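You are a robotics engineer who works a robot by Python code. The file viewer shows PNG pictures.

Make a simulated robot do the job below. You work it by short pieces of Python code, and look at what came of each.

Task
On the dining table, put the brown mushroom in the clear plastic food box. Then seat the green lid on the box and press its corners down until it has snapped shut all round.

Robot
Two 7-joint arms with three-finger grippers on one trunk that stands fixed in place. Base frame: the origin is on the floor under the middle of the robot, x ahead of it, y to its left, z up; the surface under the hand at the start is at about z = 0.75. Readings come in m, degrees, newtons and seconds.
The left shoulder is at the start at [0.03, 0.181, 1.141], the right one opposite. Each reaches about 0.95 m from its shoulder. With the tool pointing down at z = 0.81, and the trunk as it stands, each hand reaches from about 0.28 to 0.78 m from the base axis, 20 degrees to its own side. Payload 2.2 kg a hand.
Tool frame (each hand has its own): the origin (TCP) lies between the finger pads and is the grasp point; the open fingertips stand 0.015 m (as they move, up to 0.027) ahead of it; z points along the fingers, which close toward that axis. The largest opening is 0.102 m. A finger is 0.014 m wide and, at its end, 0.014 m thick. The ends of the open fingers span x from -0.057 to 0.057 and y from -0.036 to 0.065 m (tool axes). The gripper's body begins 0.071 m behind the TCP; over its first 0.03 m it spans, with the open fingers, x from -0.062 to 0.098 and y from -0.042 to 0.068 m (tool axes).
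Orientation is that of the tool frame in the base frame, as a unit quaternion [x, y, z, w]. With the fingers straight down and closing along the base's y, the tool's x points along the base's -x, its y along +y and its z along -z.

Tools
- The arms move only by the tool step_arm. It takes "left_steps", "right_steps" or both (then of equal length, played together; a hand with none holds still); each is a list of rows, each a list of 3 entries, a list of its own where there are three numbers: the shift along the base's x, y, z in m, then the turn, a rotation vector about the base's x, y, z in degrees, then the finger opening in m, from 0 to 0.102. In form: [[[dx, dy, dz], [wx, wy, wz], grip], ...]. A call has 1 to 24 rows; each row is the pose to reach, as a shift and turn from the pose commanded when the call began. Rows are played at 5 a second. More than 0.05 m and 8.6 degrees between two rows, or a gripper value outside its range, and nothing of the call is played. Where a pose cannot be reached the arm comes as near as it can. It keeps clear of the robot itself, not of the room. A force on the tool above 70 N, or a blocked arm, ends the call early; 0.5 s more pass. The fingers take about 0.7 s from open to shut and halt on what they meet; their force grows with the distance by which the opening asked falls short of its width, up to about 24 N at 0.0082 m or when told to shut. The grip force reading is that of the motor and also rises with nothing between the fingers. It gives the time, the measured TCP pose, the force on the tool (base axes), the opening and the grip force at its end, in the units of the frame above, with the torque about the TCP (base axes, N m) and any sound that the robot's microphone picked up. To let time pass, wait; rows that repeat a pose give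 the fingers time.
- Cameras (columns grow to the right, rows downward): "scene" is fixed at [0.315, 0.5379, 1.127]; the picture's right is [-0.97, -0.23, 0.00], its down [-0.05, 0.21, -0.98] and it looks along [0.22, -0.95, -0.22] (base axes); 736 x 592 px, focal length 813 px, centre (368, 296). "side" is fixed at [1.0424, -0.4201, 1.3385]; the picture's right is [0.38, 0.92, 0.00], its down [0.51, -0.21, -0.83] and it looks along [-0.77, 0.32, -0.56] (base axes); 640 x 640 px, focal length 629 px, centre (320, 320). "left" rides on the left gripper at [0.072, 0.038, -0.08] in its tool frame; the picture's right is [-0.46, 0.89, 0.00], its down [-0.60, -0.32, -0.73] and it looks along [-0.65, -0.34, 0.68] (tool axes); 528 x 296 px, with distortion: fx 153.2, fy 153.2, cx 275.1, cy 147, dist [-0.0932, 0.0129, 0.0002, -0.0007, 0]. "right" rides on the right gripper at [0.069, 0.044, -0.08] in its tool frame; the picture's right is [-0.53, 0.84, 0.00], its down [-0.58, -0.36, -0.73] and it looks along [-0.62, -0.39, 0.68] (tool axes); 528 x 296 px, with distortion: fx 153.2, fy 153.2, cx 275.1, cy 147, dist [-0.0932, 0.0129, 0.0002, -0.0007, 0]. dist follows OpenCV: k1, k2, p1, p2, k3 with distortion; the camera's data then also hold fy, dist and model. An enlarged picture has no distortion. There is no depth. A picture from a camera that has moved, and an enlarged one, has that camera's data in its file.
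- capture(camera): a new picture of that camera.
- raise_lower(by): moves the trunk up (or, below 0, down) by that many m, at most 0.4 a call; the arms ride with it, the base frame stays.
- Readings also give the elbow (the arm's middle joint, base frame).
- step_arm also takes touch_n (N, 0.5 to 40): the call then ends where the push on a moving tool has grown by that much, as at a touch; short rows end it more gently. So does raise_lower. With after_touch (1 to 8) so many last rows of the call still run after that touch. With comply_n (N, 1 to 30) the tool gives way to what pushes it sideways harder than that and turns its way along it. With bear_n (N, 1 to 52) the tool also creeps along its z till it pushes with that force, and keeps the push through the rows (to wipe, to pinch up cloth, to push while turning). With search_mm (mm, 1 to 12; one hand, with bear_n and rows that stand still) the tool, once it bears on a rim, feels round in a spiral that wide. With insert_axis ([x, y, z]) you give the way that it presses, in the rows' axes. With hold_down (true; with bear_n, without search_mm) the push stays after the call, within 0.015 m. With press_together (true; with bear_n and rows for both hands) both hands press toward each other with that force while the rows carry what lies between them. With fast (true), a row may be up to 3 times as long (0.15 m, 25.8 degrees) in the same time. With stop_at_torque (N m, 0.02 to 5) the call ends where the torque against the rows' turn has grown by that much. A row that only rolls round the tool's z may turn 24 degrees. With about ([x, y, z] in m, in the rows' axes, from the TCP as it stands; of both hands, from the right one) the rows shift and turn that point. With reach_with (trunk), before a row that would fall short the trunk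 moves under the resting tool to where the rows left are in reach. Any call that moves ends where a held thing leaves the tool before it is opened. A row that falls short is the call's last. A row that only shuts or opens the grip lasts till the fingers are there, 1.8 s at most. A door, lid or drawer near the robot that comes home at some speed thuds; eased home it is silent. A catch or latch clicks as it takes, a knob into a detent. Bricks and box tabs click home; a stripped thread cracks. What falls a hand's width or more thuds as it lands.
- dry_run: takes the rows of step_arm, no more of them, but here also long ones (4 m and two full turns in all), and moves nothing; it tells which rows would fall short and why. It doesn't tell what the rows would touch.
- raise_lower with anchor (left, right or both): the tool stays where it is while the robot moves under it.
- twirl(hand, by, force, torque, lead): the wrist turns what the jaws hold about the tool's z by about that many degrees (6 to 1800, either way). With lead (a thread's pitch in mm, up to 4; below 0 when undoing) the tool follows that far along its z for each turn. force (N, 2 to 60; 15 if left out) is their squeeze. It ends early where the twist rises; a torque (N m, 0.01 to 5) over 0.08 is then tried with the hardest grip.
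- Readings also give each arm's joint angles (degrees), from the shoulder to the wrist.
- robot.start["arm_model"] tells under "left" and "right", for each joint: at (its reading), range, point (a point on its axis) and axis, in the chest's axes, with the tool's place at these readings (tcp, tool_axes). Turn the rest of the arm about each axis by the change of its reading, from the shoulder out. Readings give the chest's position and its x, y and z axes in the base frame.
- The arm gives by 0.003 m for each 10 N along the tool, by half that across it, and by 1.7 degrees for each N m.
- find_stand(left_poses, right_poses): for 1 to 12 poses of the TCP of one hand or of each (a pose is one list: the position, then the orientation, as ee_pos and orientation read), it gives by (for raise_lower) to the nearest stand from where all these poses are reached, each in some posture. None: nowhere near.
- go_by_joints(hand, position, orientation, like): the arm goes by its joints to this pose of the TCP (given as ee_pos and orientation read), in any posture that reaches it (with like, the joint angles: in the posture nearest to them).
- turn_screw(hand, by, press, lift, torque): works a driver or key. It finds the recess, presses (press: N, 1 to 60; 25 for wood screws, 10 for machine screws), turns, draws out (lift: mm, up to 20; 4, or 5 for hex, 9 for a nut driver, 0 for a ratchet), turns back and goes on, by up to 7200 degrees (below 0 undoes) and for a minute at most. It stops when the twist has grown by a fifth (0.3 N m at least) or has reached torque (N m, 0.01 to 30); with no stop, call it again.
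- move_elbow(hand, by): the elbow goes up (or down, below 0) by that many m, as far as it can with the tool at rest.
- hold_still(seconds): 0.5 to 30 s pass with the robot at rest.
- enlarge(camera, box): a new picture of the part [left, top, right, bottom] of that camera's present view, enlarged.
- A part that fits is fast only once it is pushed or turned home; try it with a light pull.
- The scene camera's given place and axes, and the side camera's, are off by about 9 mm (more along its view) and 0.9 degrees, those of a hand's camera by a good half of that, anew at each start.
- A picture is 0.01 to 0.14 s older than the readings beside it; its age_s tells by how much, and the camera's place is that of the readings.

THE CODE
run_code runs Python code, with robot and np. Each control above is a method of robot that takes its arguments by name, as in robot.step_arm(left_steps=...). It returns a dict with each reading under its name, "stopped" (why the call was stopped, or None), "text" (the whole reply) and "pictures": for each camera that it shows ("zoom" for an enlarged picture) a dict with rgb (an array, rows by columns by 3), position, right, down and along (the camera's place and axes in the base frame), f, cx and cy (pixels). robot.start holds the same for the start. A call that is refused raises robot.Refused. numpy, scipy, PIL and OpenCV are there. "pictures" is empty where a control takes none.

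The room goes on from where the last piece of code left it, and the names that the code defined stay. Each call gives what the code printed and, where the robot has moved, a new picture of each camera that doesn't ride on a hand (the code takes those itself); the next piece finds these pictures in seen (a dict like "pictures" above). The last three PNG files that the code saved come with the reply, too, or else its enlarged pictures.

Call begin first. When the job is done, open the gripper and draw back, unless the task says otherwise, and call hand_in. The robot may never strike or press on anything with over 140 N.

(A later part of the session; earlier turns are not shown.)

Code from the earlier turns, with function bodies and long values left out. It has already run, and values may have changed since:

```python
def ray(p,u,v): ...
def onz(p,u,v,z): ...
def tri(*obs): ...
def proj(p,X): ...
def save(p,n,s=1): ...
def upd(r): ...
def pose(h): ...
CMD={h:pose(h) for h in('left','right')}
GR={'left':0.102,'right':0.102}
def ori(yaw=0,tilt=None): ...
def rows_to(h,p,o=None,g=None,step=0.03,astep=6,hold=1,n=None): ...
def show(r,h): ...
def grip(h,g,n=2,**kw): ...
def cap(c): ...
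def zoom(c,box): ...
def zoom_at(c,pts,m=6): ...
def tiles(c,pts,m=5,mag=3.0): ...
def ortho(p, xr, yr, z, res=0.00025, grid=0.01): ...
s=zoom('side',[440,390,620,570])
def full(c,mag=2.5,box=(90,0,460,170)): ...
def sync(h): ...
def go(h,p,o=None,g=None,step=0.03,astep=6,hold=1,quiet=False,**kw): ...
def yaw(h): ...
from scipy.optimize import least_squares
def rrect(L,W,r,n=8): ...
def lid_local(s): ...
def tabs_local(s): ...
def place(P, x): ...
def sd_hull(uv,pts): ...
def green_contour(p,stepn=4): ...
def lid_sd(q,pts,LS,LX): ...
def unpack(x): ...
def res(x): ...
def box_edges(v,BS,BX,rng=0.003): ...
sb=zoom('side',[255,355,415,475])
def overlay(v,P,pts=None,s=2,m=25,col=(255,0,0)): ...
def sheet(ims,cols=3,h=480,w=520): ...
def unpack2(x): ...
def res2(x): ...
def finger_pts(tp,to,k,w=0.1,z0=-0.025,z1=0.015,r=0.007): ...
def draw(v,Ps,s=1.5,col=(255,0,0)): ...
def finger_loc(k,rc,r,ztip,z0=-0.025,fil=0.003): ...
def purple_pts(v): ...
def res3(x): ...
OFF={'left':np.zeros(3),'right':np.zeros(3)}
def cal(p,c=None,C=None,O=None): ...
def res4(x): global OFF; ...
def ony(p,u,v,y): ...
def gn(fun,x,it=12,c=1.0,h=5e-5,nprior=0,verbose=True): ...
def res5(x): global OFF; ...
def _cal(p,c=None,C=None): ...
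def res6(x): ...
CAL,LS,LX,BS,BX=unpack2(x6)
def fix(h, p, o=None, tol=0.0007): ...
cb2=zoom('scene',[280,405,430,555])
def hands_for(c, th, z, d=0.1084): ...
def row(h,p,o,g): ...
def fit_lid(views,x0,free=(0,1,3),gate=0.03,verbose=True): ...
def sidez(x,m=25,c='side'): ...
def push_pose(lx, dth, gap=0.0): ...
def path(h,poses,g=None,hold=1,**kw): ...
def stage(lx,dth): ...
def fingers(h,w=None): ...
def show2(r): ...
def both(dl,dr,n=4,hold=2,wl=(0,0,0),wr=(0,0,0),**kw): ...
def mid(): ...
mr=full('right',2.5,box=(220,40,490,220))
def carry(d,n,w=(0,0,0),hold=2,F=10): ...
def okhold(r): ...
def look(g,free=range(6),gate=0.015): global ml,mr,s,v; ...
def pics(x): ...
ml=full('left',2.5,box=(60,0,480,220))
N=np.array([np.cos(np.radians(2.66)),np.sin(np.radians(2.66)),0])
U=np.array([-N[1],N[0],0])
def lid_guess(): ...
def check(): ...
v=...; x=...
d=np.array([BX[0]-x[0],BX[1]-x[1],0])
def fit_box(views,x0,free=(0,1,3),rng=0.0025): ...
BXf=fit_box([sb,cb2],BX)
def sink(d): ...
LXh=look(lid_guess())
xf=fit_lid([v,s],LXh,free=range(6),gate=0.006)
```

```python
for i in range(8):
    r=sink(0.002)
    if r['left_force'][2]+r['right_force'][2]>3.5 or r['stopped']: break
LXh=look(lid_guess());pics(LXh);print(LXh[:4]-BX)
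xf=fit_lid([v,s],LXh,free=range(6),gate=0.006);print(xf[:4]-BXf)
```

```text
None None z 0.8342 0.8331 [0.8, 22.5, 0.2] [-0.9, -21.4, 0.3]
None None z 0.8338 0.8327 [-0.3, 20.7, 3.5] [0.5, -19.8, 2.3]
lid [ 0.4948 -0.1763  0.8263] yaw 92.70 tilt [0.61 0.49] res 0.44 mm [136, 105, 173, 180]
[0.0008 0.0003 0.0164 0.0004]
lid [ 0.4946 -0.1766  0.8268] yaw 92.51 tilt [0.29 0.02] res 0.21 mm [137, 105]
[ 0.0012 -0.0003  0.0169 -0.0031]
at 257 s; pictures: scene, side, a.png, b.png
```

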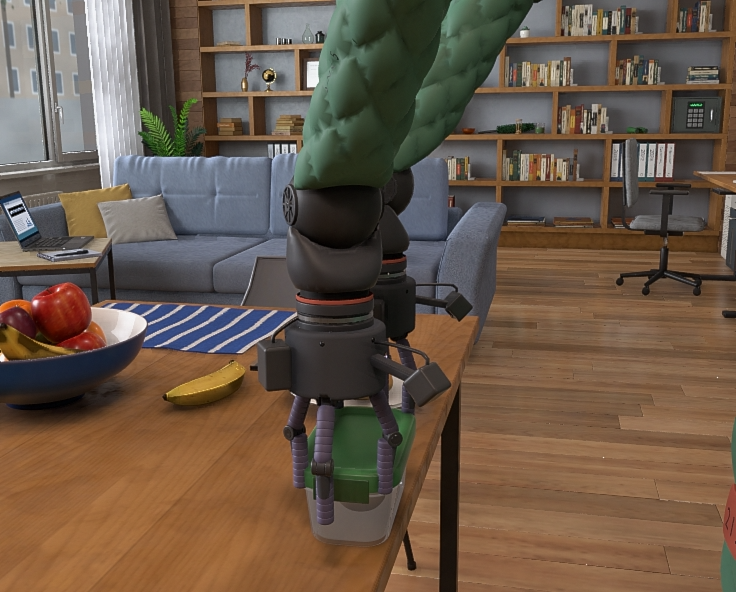

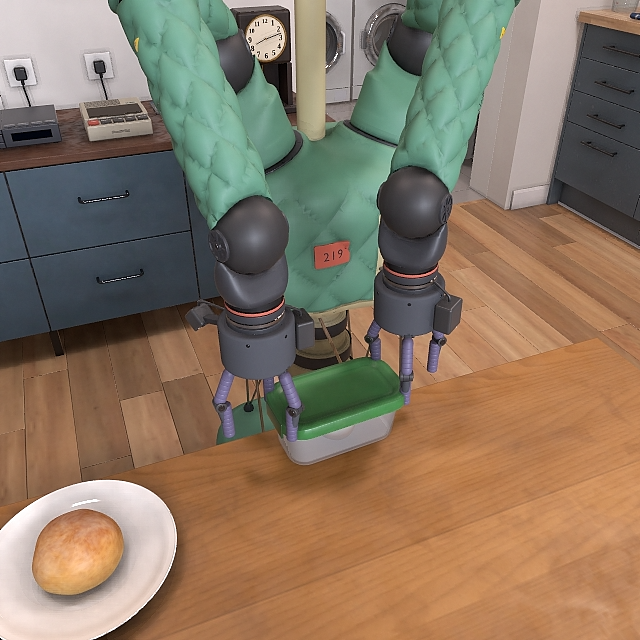

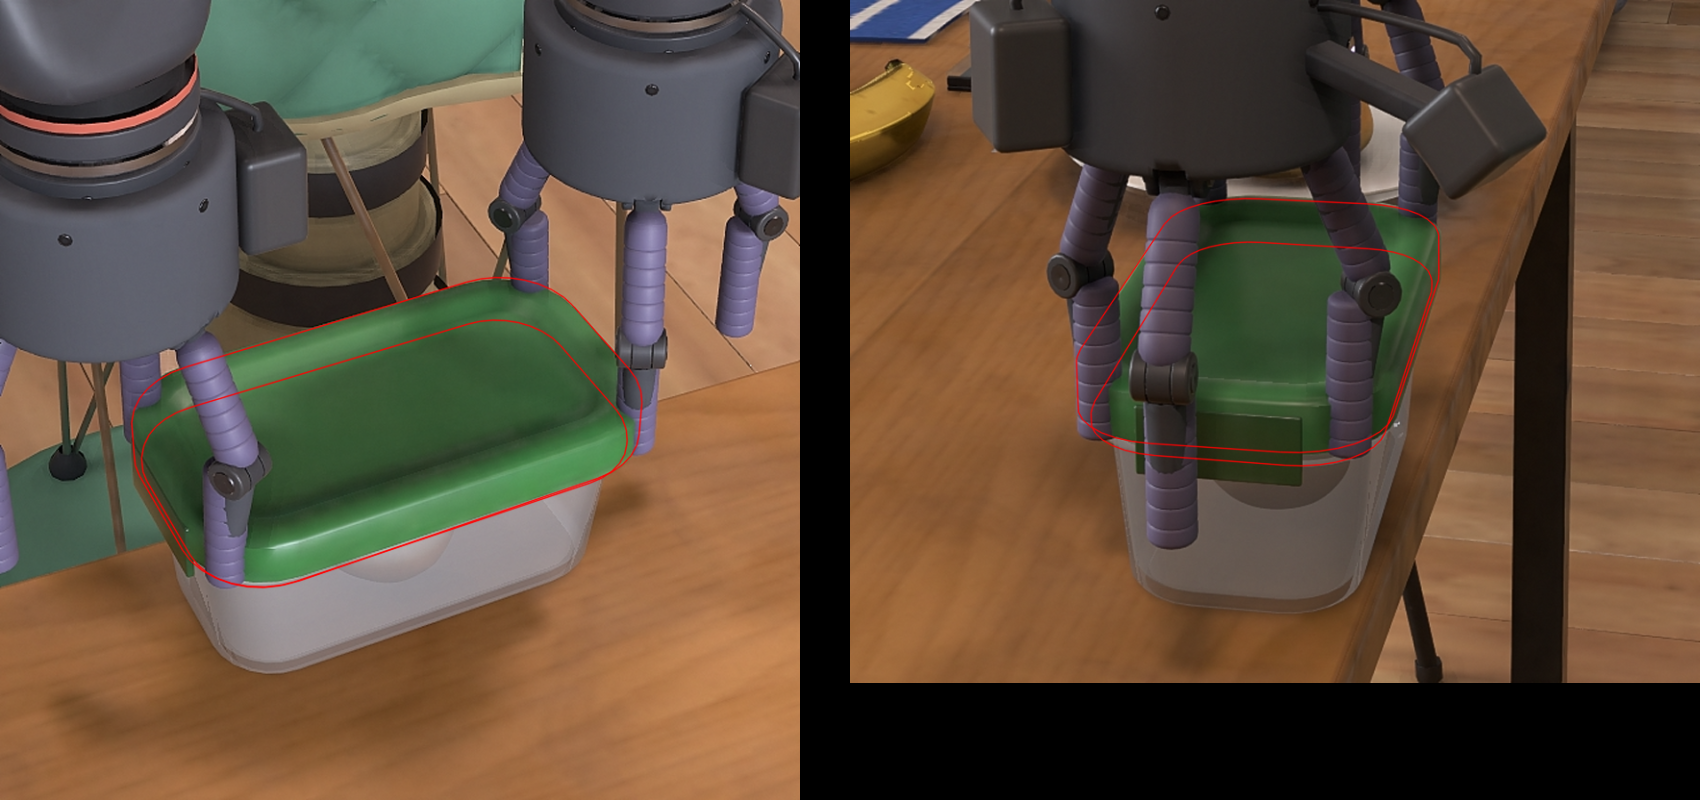

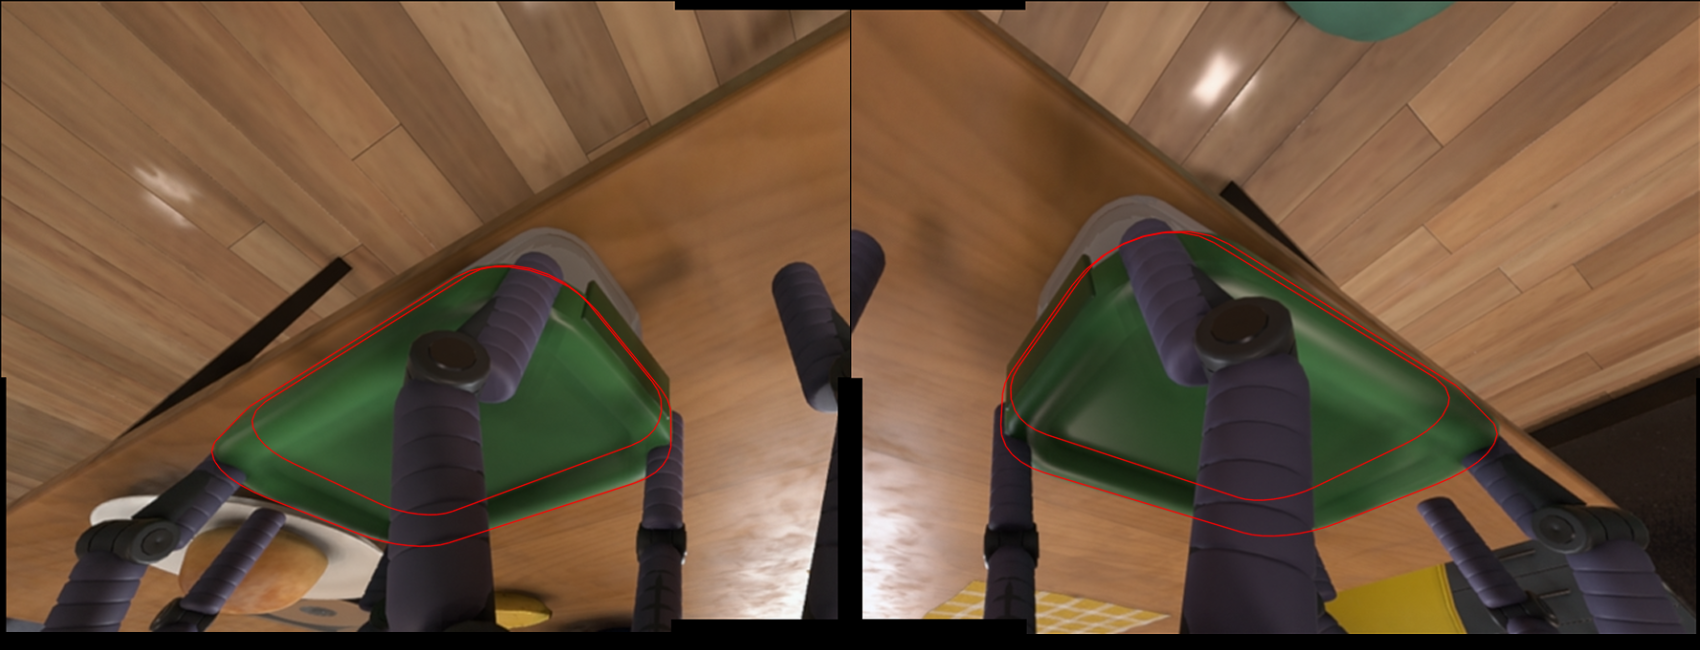

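```python
r=sink(-0.001)
print(r['left_wrist_torque'],r['right_wrist_torque'])
r=both(0.006*U,-0.006*U,n=10)
r=both(0.012*U,-0.012*U,n=6)
g=LXh.copy();g[2]-=0.005
LXh=look(g);pics(LXh);print(LXh[:4]-BX)
xf=fit_lid([v,s],LXh,free=range(6),gate=0.006);print(xf[:4]-BXf)
```

```text
None None z 0.8325 0.8326 [2.0, 20.3, 2.2] [-1.0, -20.3, 2.4]
[0.16, 0.15, 0.18] [-0.22, -0.01, 0.17]
left stop: None pos [ 0.49   -0.0777  0.8318] F [0.1, 4.8, 0.0] T [0.06, 0.09, 0.06] w 0.0707 gf 1.1 t 259.6 {}
right stop: None pos [ 0.4973 -0.2735  0.8315] F [1.0, -5.0, 1.8] T [-0.03, -0.02, -0.03] w 0.0705 gf 0.4 t 259.6 {}
  gap 0.1959 yaws [ 1.3749 -0.1146  1.8332] [ 0.4816 -0.9632 62.0044]
left stop: None pos [ 0.49   -0.0666  0.8334] F [0.5, -0.6, -0.8] T [-0.01, -0.08, 0.02] w 0.0704 gf 0.0 t 262.2 {}
right stop: None pos [ 0.4984 -0.2834  0.8309] F [0.0, 0.4, -0.9] T [-0.03, 0.02, -0.01] w 0.0704 gf 0.1 t 262.2 {}
  gap 0.2170 yaws [ 1.2603 -0.3437  1.8332] [ 0.8428 -0.8428 62.004 ]
lid [ 0.495  -0.1751  0.8221] yaw 92.24 tilt [-3.32  1.82] res 0.43 mm [164, 152, 141, 165]
[ 0.0009  0.0015  0.0122 -0.0075]
lid [ 0.4943 -0.175   0.8218] yaw 92.23 tilt [-3.42  1.55] res 0.21 mm [164, 152]
[ 0.0009  0.0013  0.0119 -0.0081]
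at 262 s; pictures: scene, side, a.png, b.png
```

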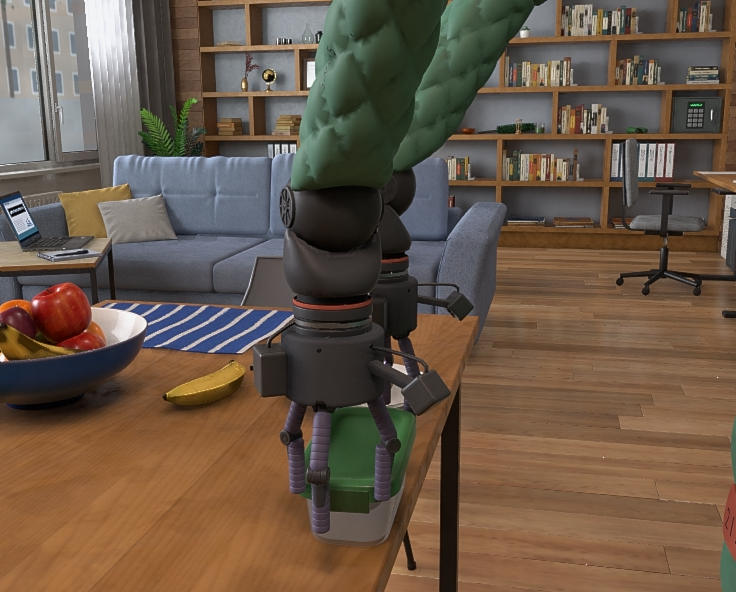

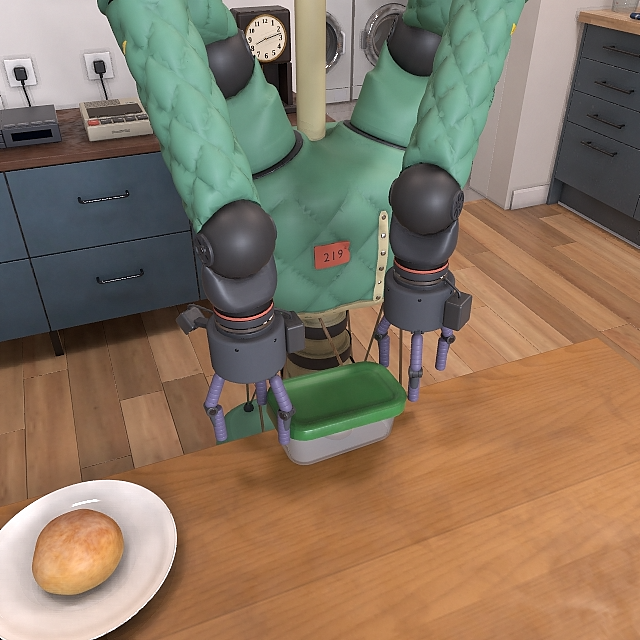

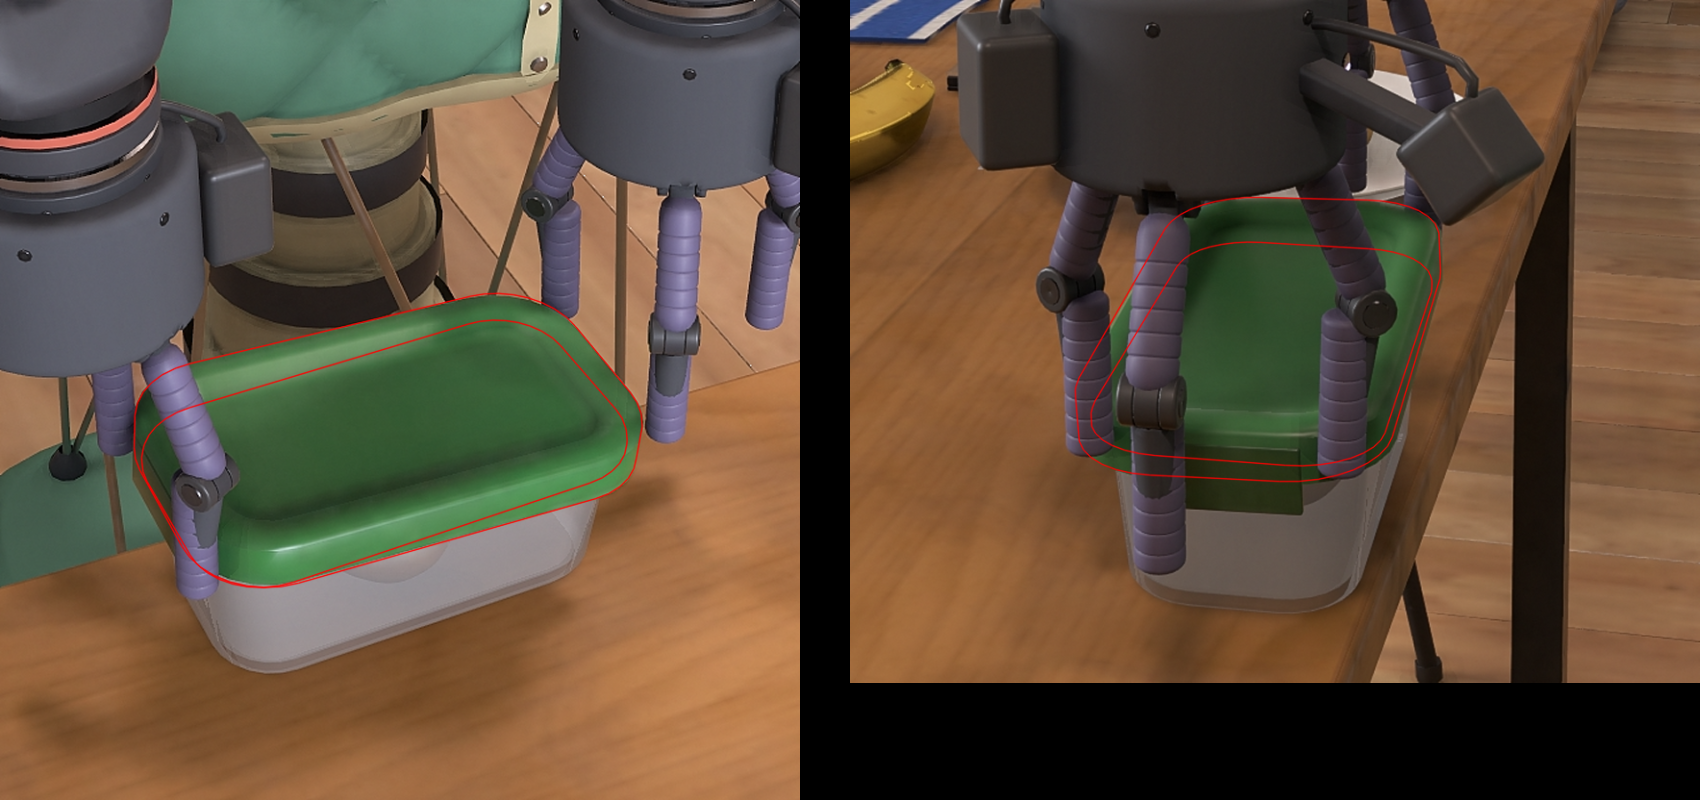

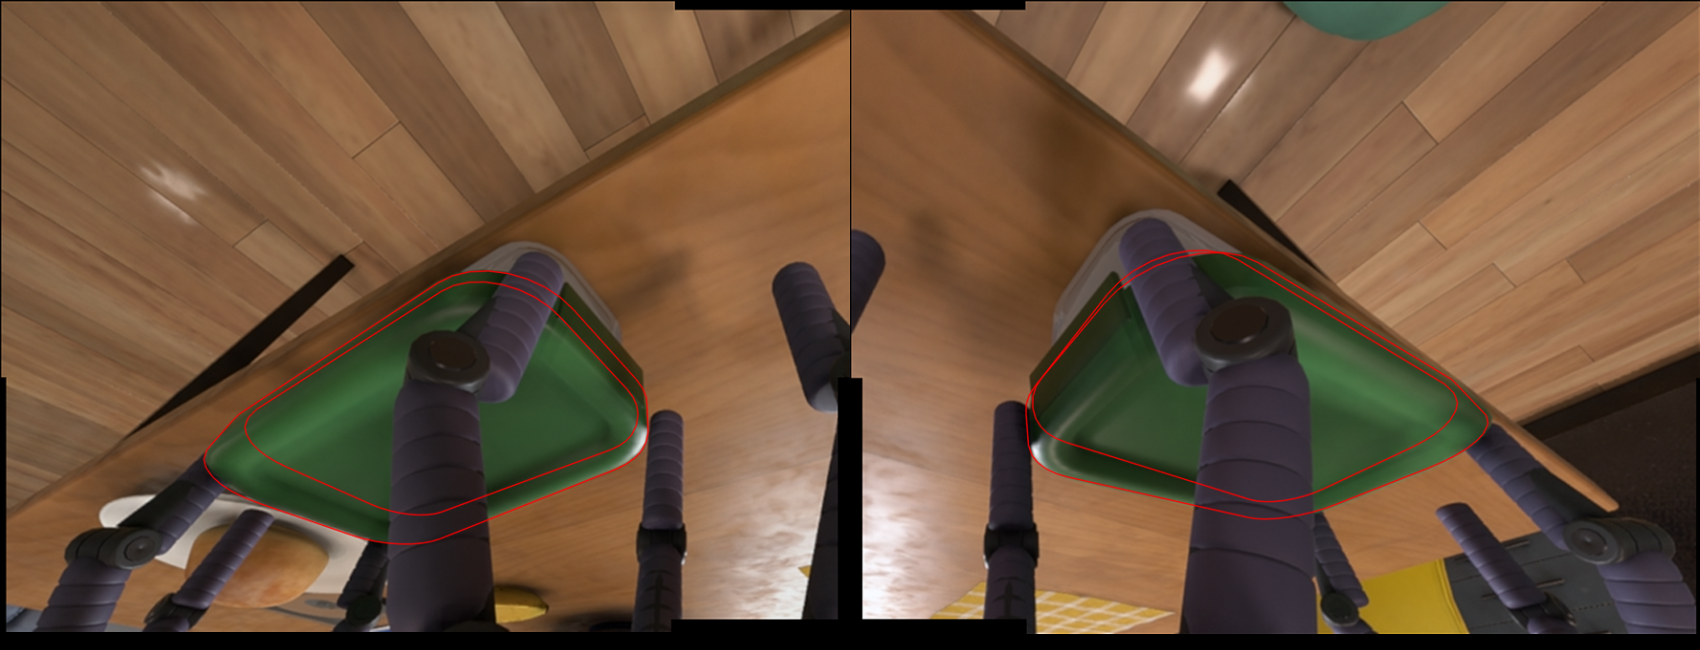

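```python
both(0.008*U,-0.008*U,n=3)
sync('left');sync('right')
go('right',CMD['right'][0]+[0,0,0.06],ori(62.6),step=0.02)
grip('left',0.03)
c=np.array([BX[0],BX[1],0.831])
go('left',c+0.110*U,ori(2.66),step=0.003)
def look2(g):
    global v,s
    v=zoom('side',[245,325,435,485]);s=zoom('scene',[270,380,440,560])
    x=fit_lid([v,s],g,free=range(6),gate=0.008);print('   rel',(x[:3]-BXf[:3]).round(4),'corners',place(np.array([[a,b,0] for a in(0.075,-0.075) for b in(0.037,-0.037)]),x)[:,2].round(4));return x
for d in(0.105,0.103,0.1015,0.100):
    go('left',c+d*U,step=0.001,hold=2);LXh=look2(LXh)
    if abs(LXh[4])<0.02: break
Ps=[place(lid_local(LS),LXh),place(lid_local(BS),BXf)]
save(sheet([draw(a,Ps[:1],1.3) for a in(v,s)],cols=2,h=800,w=850),'a.png')
```

```text
left stop: None pos [ 0.4894 -0.0566  0.8327] F [-0.3, 0.1, -0.2] T [-0.02, 0.0, 0.03] w 0.0704 gf 0.1 t 263.4 {}
right stop: None pos [ 0.497  -0.2911  0.8306] F [-0.4, -0.1, 0.5] T [0.03, 0.0, -0.01] w 0.0704 gf 0.0 t 263.4 {}
  gap 0.2346 yaws [ 1.2603 -0.3437  1.8332] [ 0.8428 -0.8428 62.004 ]
right stop: None pos [ 0.498  -0.2914  0.892 ] F [0.8, 0.4, 0.4] T [-0.02, -0.03, -0.02] w 0.0704 gf 0.0 t 264.4 {}
left stop: None pos [ 0.4898 -0.0575  0.8324] F [0.4, 0.5, -0.1] T [0.03, -0.02, -0.01] w 0.0274 gf 0.1 t 265.5 {}
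left stop: None pos [ 0.4884 -0.0689  0.8321] F [-0.6, 0.3, -0.2] T [0.02, 0.0, 0.01] w 0.0274 gf 0.1 t 266.8 {}
left stop: None pos [ 0.4882 -0.0731  0.8323] F [-0.1, 0.1, -0.5] T [-0.01, -0.02, 0.03] w 0.0274 gf 0.0 t 268.3 {}
lid [ 0.4946 -0.1757  0.8212] yaw 92.51 tilt [-2.89  2.87] res 0.15 mm [185, 210]
   rel [0.0011 0.0006 0.0113] corners [0.8195 0.8157 0.8267 0.8229]
left stop: None pos [ 0.4892 -0.0735  0.8311] F [0.5, 0.3, 0.0] T [0.0, -0.01, -0.01] w 0.0274 gf 0.1 t 269.3 {}
lid [ 0.4937 -0.1776  0.8161] yaw 92.15 tilt [0.18 0.14] res 0.17 mm [190, 192]
   rel [ 0.0002 -0.0013  0.0062] corners [0.8165 0.8163 0.816  0.8158]
at 269 s; pictures: scene, side, a.png
```

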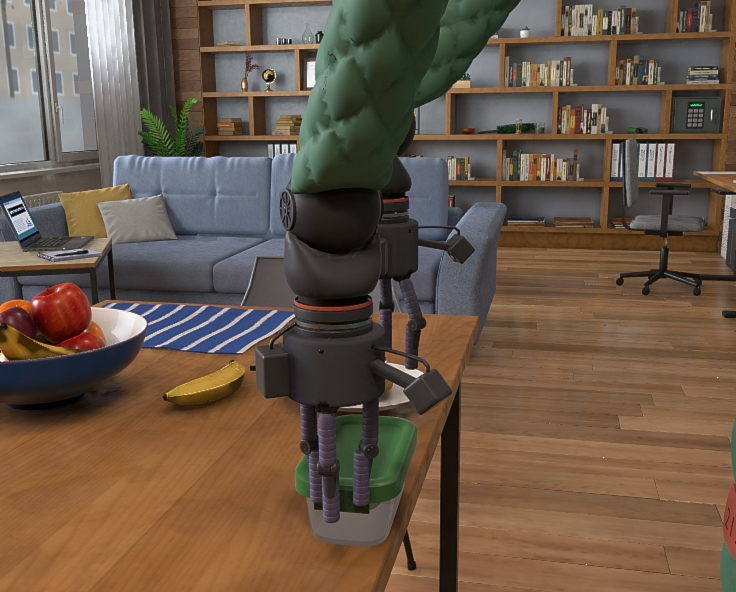

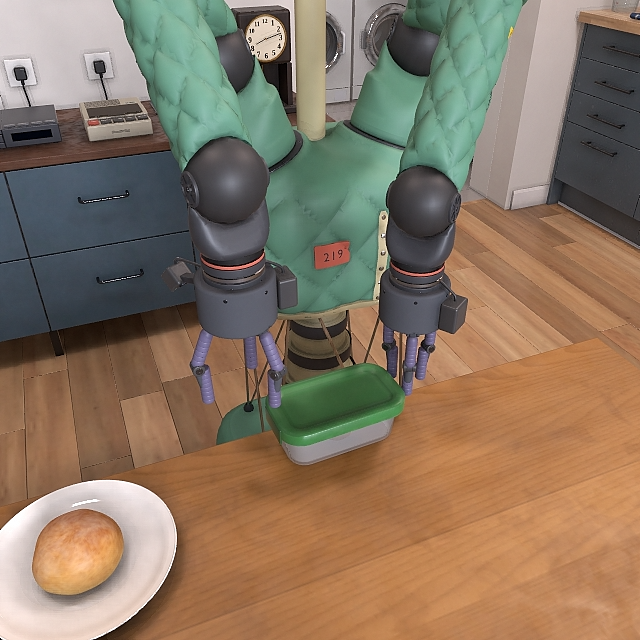

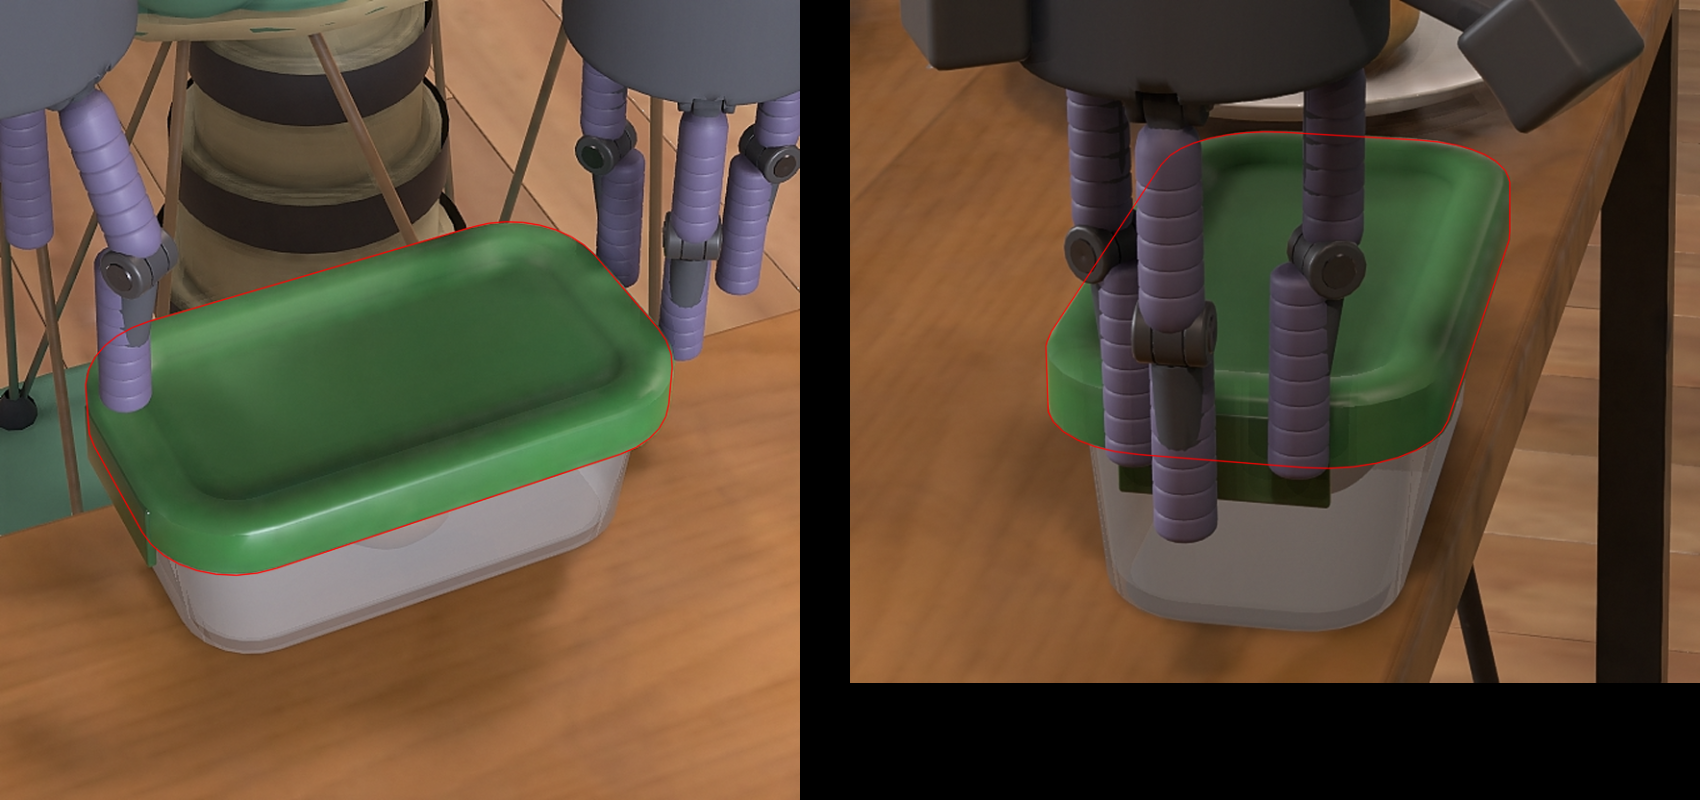

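```python
go('left',CMD['left'][0]+0.01*U,step=0.004);go('left',CMD['left'][0]+[0,0,0.04],step=0.015)
go('right',[0.52,-0.36,0.92],ori(62.6),g=0.004)
grip('left',0.004)
LXh=look2(LXh);LX_seat=LXh.copy()
def corner(h,a,b,yw,F=25,A=0.061,B=0.026):
    c=np.array([LXh[0],LXh[1],0])+a*A*U+b*B*N
    go(h,c+[0,0,0.86],ori(yw),step=0.02,quiet=True);sync(h)
    go(h,c+[0,0,0.85]-OFF[h],ori(yw),quiet=True)
    r=go(h,c+[0,0,0.832]-OFF[h],ori(yw),step=0.002,touch_n=3)
    return press(h,F)
def press(h,F,n=14):
    r=upd(robot.step_arm(**{h+'_steps':[[[0,0,0],[0,0,0],GR[h]]]*n},bear_n=F));sync(h);show(r,h);return r
# a finger points along base angle yaw+90 (mod 120)
r=corner('left',1,1,-42.4+0);print(r['text'])
x=look2(LXh)
save(sheet([draw(a,[place(lid_local(LS),LX_seat)],1.3) for a in(v,s)],cols=2,h=800,w=850),'a.png')
```

```text
left stop: None pos [ 0.4883 -0.0637  0.8311] F [-0.8, 0.4, 0.3] T [-0.02, -0.02, -0.04] w 0.0274 gf 0.1 t 270.5 {}
left stop: None pos [ 0.4872 -0.0636  0.8728] F [0.8, -0.6, 0.9] T [0.0, -0.02, 0.0] w 0.0274 gf 0.0 t 271.6 {}
right stop: None pos [ 0.5193 -0.3605  0.9172] F [1.4, 0.9, -0.2] T [0.0, -0.03, 0.0] w 0.0012 gf 0.1 t 272.7 {}
left stop: None pos [ 0.4877 -0.0634  0.8727] F [-0.5, -0.3, -1.0] T [0.01, 0.04, 0.01] w 0.0013 gf 0.0 t 273.9 {}
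lid [ 0.4937 -0.1781  0.8163] yaw 92.09 tilt [ 0.29 -0.16] res 0.20 mm [224, 269]
   rel [ 0.0003 -0.0018  0.0064] corners [0.8166 0.8168 0.8158 0.816 ]
left stop: stopped in row 6 (left hand): the force on the tool changed by as much as was asked; the commanded pose now lies on the row's line, as far along as the tool got pos [ 0.5175 -0.1155  0.8428] F [-0.2, -0.3, 0.0] T [0.01, 0.02, -0.02] w 0.0013 gf 0.0 t 278.7 {'heard': 'snap'}
left stop: None pos [ 0.5207 -0.1155  0.841 ] F [-1.7, 5.3, 23.8] T [0.24, -0.01, 0.05] w 0.0003 gf 0.1 t 281.6 {}
clock: 281.6
left_ee_pos: [0.5207, -0.1155, 0.841]
left_orientation: [0.362, 0.932, 0.004, 0.004]
left_force: [-1.7, 5.3, 23.8]
left_mean force: [-2.28, 4.62, 21.6]
left_wrist_torque: [0.24, -0.01, 0.05]
left_gripper_width: 0.0003
left_grip_force: 0.1
left_joint angles: [-28.1, 56.2, 16.0, 77.8, -27.5, 42.6, 7.9]
left_elbow: [0.3329, 0.0685, 1.3013]
right_ee_pos: [0.519, -0.36, 0.9182]
right_orientation: [-0.518, 0.855, -0.001, -0.001]
right_force: [-0.1, -0.2, 0.3]
right_mean force: [0.01, -0.16, -0.09]
right_wrist_torque: [0.0, 0.02, -0.04]
right_gripper_width: 0.0012
right_grip_force: 0.0
right_joint angles: [18.1, 24.4, 17.5, 90.1, -27.8, 44.9, -61.3]
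right_elbow: [0.2508, -0.3478, 1.3725]
left joints allow a turn about the tool's z of: [180.0, -160.0]
trunk travel left (down, up): [-0.213, 0.327]
chest position: [0.0005, -0.001, 1.1264]
chest axes: [[1.0, 0.0, -0.0016], [0.0, 1.0, 0.0009], [0.0016, -0.0009, 1.0]]
lid [ 0.497  -0.1783  0.818 ] yaw 92.32 tilt [-1.17  1.65] res 0.13 mm [186, 220]
   rel [ 0.0036 -0.0019  0.0081] corners [0.8176 0.8154 0.8205 0.8183]
at 282 s; pictures: scene, side, a.png
```

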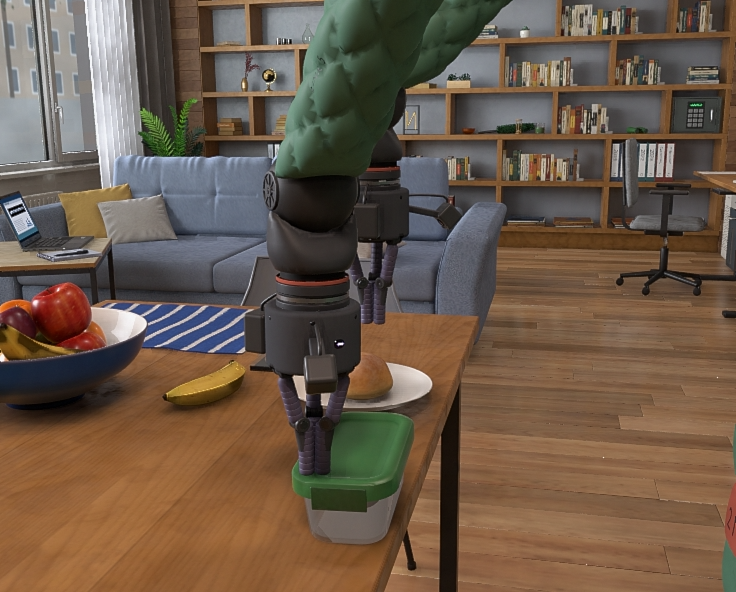

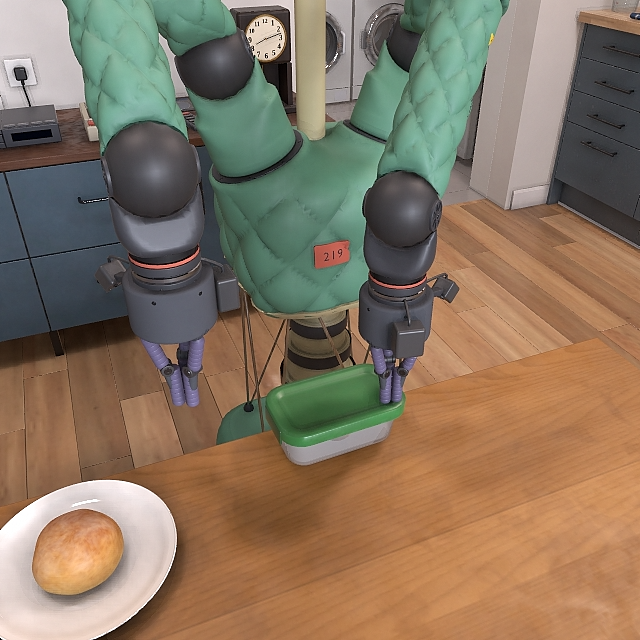

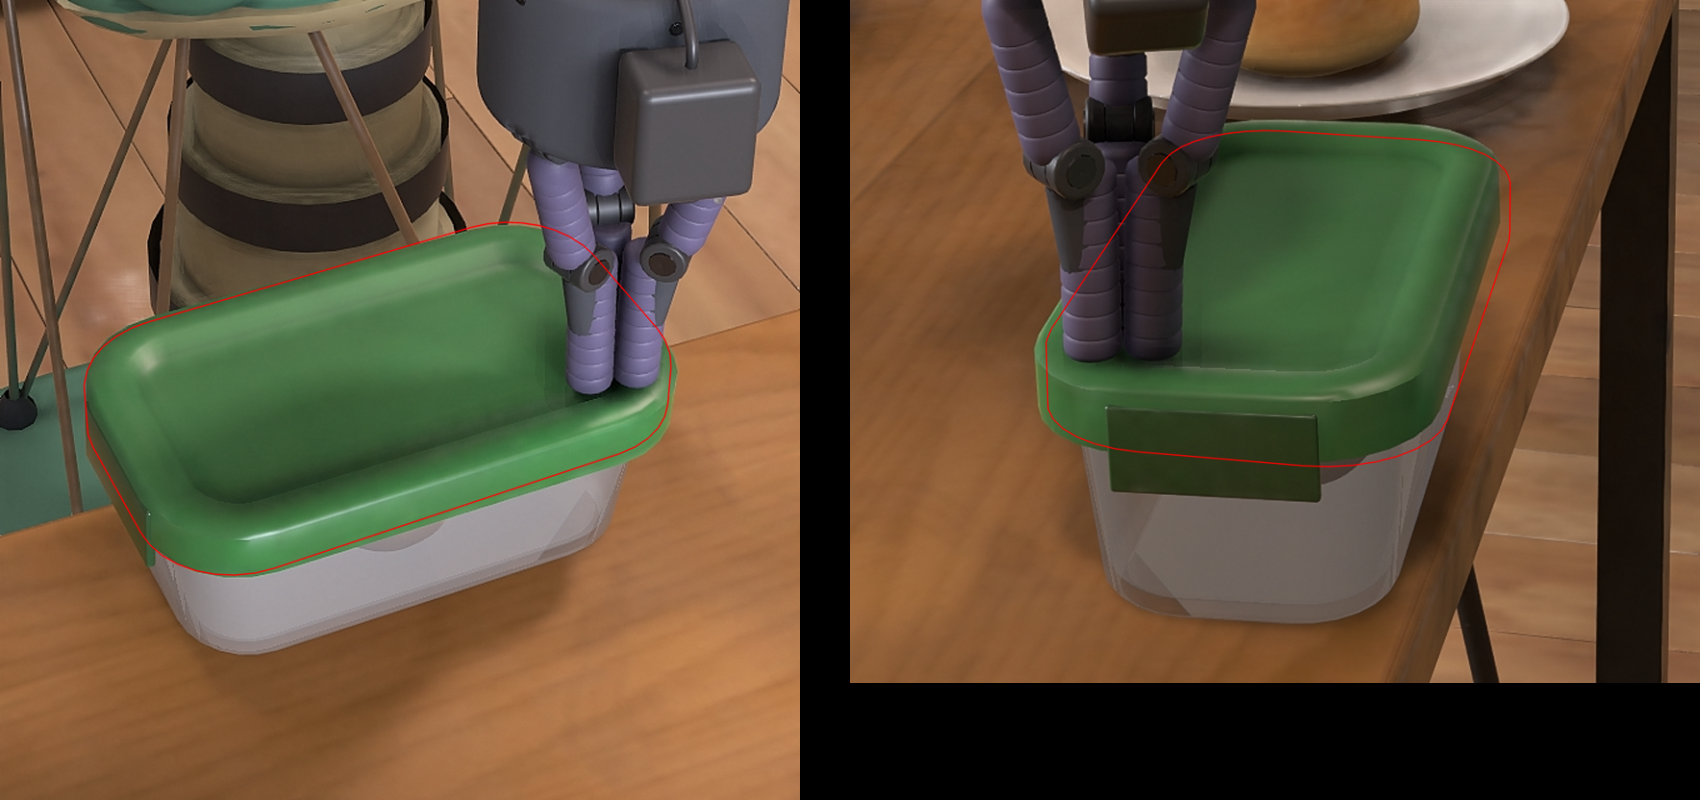

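```python
go('left',CMD['left'][0]+[-0.002,0,0.01],step=0.002);sync('left')
go('left',[0.50,0.02,0.90],ori(0))
LXh=look2(LXh)
def corner(h,a,b,yw,F=15,A=0.060,B=0.024):
    c=np.array([LXh[0],LXh[1],0])+a*A*U+b*B*N
    go(h,c+[0,0,0.87],ori(yw),step=0.02,quiet=True);sync(h)
    go(h,c+[0,0,0.852]-OFF[h],ori(yw),quiet=True)
    r=go(h,c+[0,0,0.834]-OFF[h],ori(yw),step=0.0015,touch_n=3)
    heard=[r.get('heard')]
    r=press(h,F,10);heard.append(r.get('heard'));print('heard',heard)
    return r
r=corner('right',-1,-1,17.6)
x=look2(LXh)
save(sheet([draw(a,[place(lid_local(LS),LX_seat)],1.3) for a in(v,s)],cols=2,h=800,w=850),'a.png')
go('right',CMD['right'][0]+[0,0,0.01],step=0.002);go('right',CMD['right'][0]+[0,0,0.02]);x=look2(LXh)
```

```text
left stop: None pos [ 0.5195 -0.117   0.8418] F [1.7, -1.0, 7.8] T [0.04, -0.13, 0.0] w 0.0009 gf 0.0 t 283.1 {}
clock: 283.1
left_ee_pos: [0.5195, -0.117, 0.8418]
left_orientation: [0.364, 0.931, 0.002, 0.005]
left_force: [1.7, -1.0, 7.8]
left_wrist_torque: [0.04, -0.13, 0.0]
left_gripper_width: 0.0009
left_grip_force: 0.0
left_joint angles: [-28.3, 55.4, 16.3, 78.6, -27.3, 42.0, 7.9]
left_elbow: [0.3312, 0.072, 1.3061]
right_ee_pos: [0.5202, -0.3616, 0.919]
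right_orientation: [-0.518, 0.855, -0.001, -0.001]
right_force: [1.5, -0.5, 0.9]
right_wrist_torque: [0.0, -0.03, -0.02]
right_gripper_width: 0.0012
right_grip_force: 0.1
right_joint angles: [18.1, 24.2, 17.6, 90.3, -27.9, 44.9, -61.2]
right_elbow: [0.2456, -0.3472, 1.3719]
left joints allow a turn about the tool's z of: [180.0, -160.0]
trunk travel left (down, up): [-0.213, 0.327]
chest position: [0.0043, -0.002, 1.1271]
chest axes: [[1.0, -0.0001, -0.0032], [0.0001, 1.0, 0.0018], [0.0032, -0.0018, 1.0]]
Traceback (most recent call last):
  File "code50", line 1, in <module>
    go('left',CMD['left'][0]+[-0.002,0,0.01],step=0.002);sync('left')
    ~~^^^^^^^^^^^^^^^^^^^^^^^^^^^^^^^^^^^^^^^^^^^^^^^^^^
  File "code10", line 14, in go
    print(r['text']);sync(h);raise RuntimeError('fell short')
                             ^^^^^^^^^^^^^^^^^^^^^^^^^^^^^^^^
RuntimeError: fell short
at 283 s; pictures: scene, side
```

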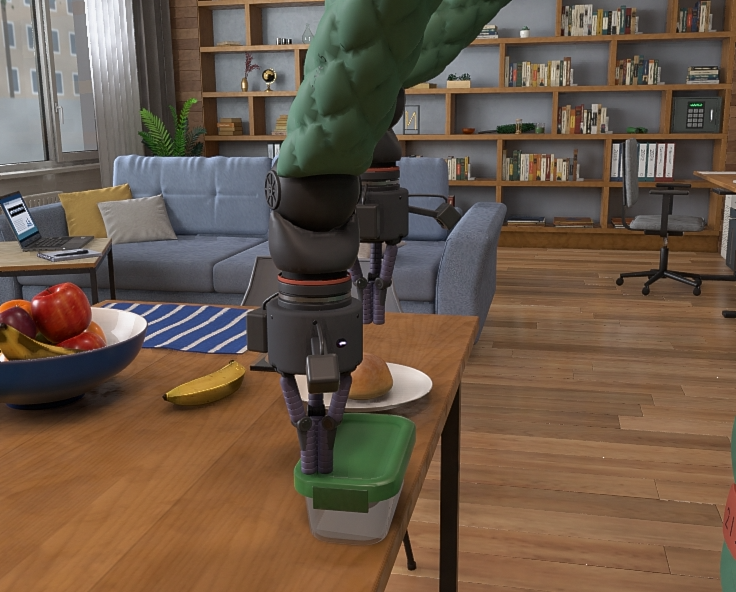

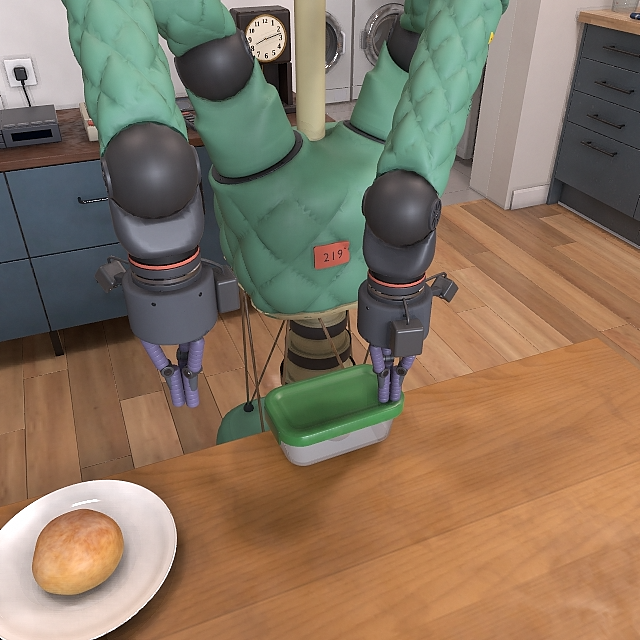

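```python
def liftoff(h):
    r=upd(robot.step_arm(**{h+'_steps':[[[0,0,z],[0,0,0],GR[h]] for z in(0.002,0.004,0.006,0.008,0.010,0.013,0.017,0.022,0.03,0.04,0.04)]}));sync(h);show(r,h)
liftoff('left')
go('left',[0.50,0.02,0.90],ori(0))
LXh=look2(LXh)
def corner(h,a,b,yw,F=15,A=0.060,B=0.024):
    c=np.array([LXh[0],LXh[1],0])+a*A*U+b*B*N
    go(h,c+[0,0,0.87],ori(yw),step=0.02,quiet=True);sync(h)
    go(h,c+[0,0,0.852]-OFF[h],ori(yw),quiet=True)
    r=go(h,c+[0,0,0.834]-OFF[h],ori(yw),step=0.0015,touch_n=3)
    heard=[r.get('heard')]
    r=press(h,F,10);heard.append(r.get('heard'));print('heard',heard)
    return r
r=corner('right',-1,-1,17.6)
x=look2(LXh)
save(sheet([draw(a,[place(lid_local(LS),LX_seat)],1.3) for a in(v,s)],cols=2,h=800,w=850),'a.png')
liftoff('right');LXh=look2(LXh)
```

```text
left stop: None pos [ 0.5149 -0.116   0.8788] F [0.5, 0.7, 0.5] T [0.02, -0.03, -0.02] w 0.0014 gf 0.1 t 285.6 {}
left stop: None pos [0.4996 0.0209 0.8992] F [-0.3, 0.4, 0.6] T [0.03, -0.01, -0.01] w 0.0014 gf 0.1 t 287.7 {}
lid [ 0.4954 -0.179   0.8162] yaw 94.09 tilt [0.25 0.04] res 0.19 mm [215, 303]
   rel [ 0.0019 -0.0027  0.0063] corners [0.8166 0.8165 0.8159 0.8159]
right stop: stopped in row 9 (right hand): the force on the tool changed by as much as was asked; the commanded pose now lies on the row's line, as far along as the tool got pos [ 0.4738 -0.2393  0.8422] F [0.1, -0.8, 1.1] T [0.03, 0.02, -0.02] w 0.0012 gf 0.1 t 292.8 {}
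right stop: None pos [ 0.4741 -0.2401  0.842 ] F [-3.9, 0.0, 14.0] T [-0.11, 0.16, 0.0] w 0.0008 gf 0.2 t 295.0 {}
heard [None, None]
lid [ 0.4958 -0.1794  0.8165] yaw 94.15 tilt [0.54 0.08] res 0.17 mm [198, 215]
   rel [ 0.0024 -0.003   0.0066] corners [0.8172 0.8172 0.8158 0.8157]
right stop: None pos [ 0.4736 -0.2387  0.8748] F [0.8, 0.8, 0.6] T [0.0, 0.01, -0.01] w 0.0012 gf 0.0 t 297.5 {}
lid [ 0.4959 -0.179   0.8163] yaw 94.11 tilt [0.21 0.04] res 0.19 mm [203, 311]
   rel [ 0.0025 -0.0026  0.0064] corners [0.8166 0.8165 0.816  0.816 ]
at 298 s; pictures: scene, side, a.png
```

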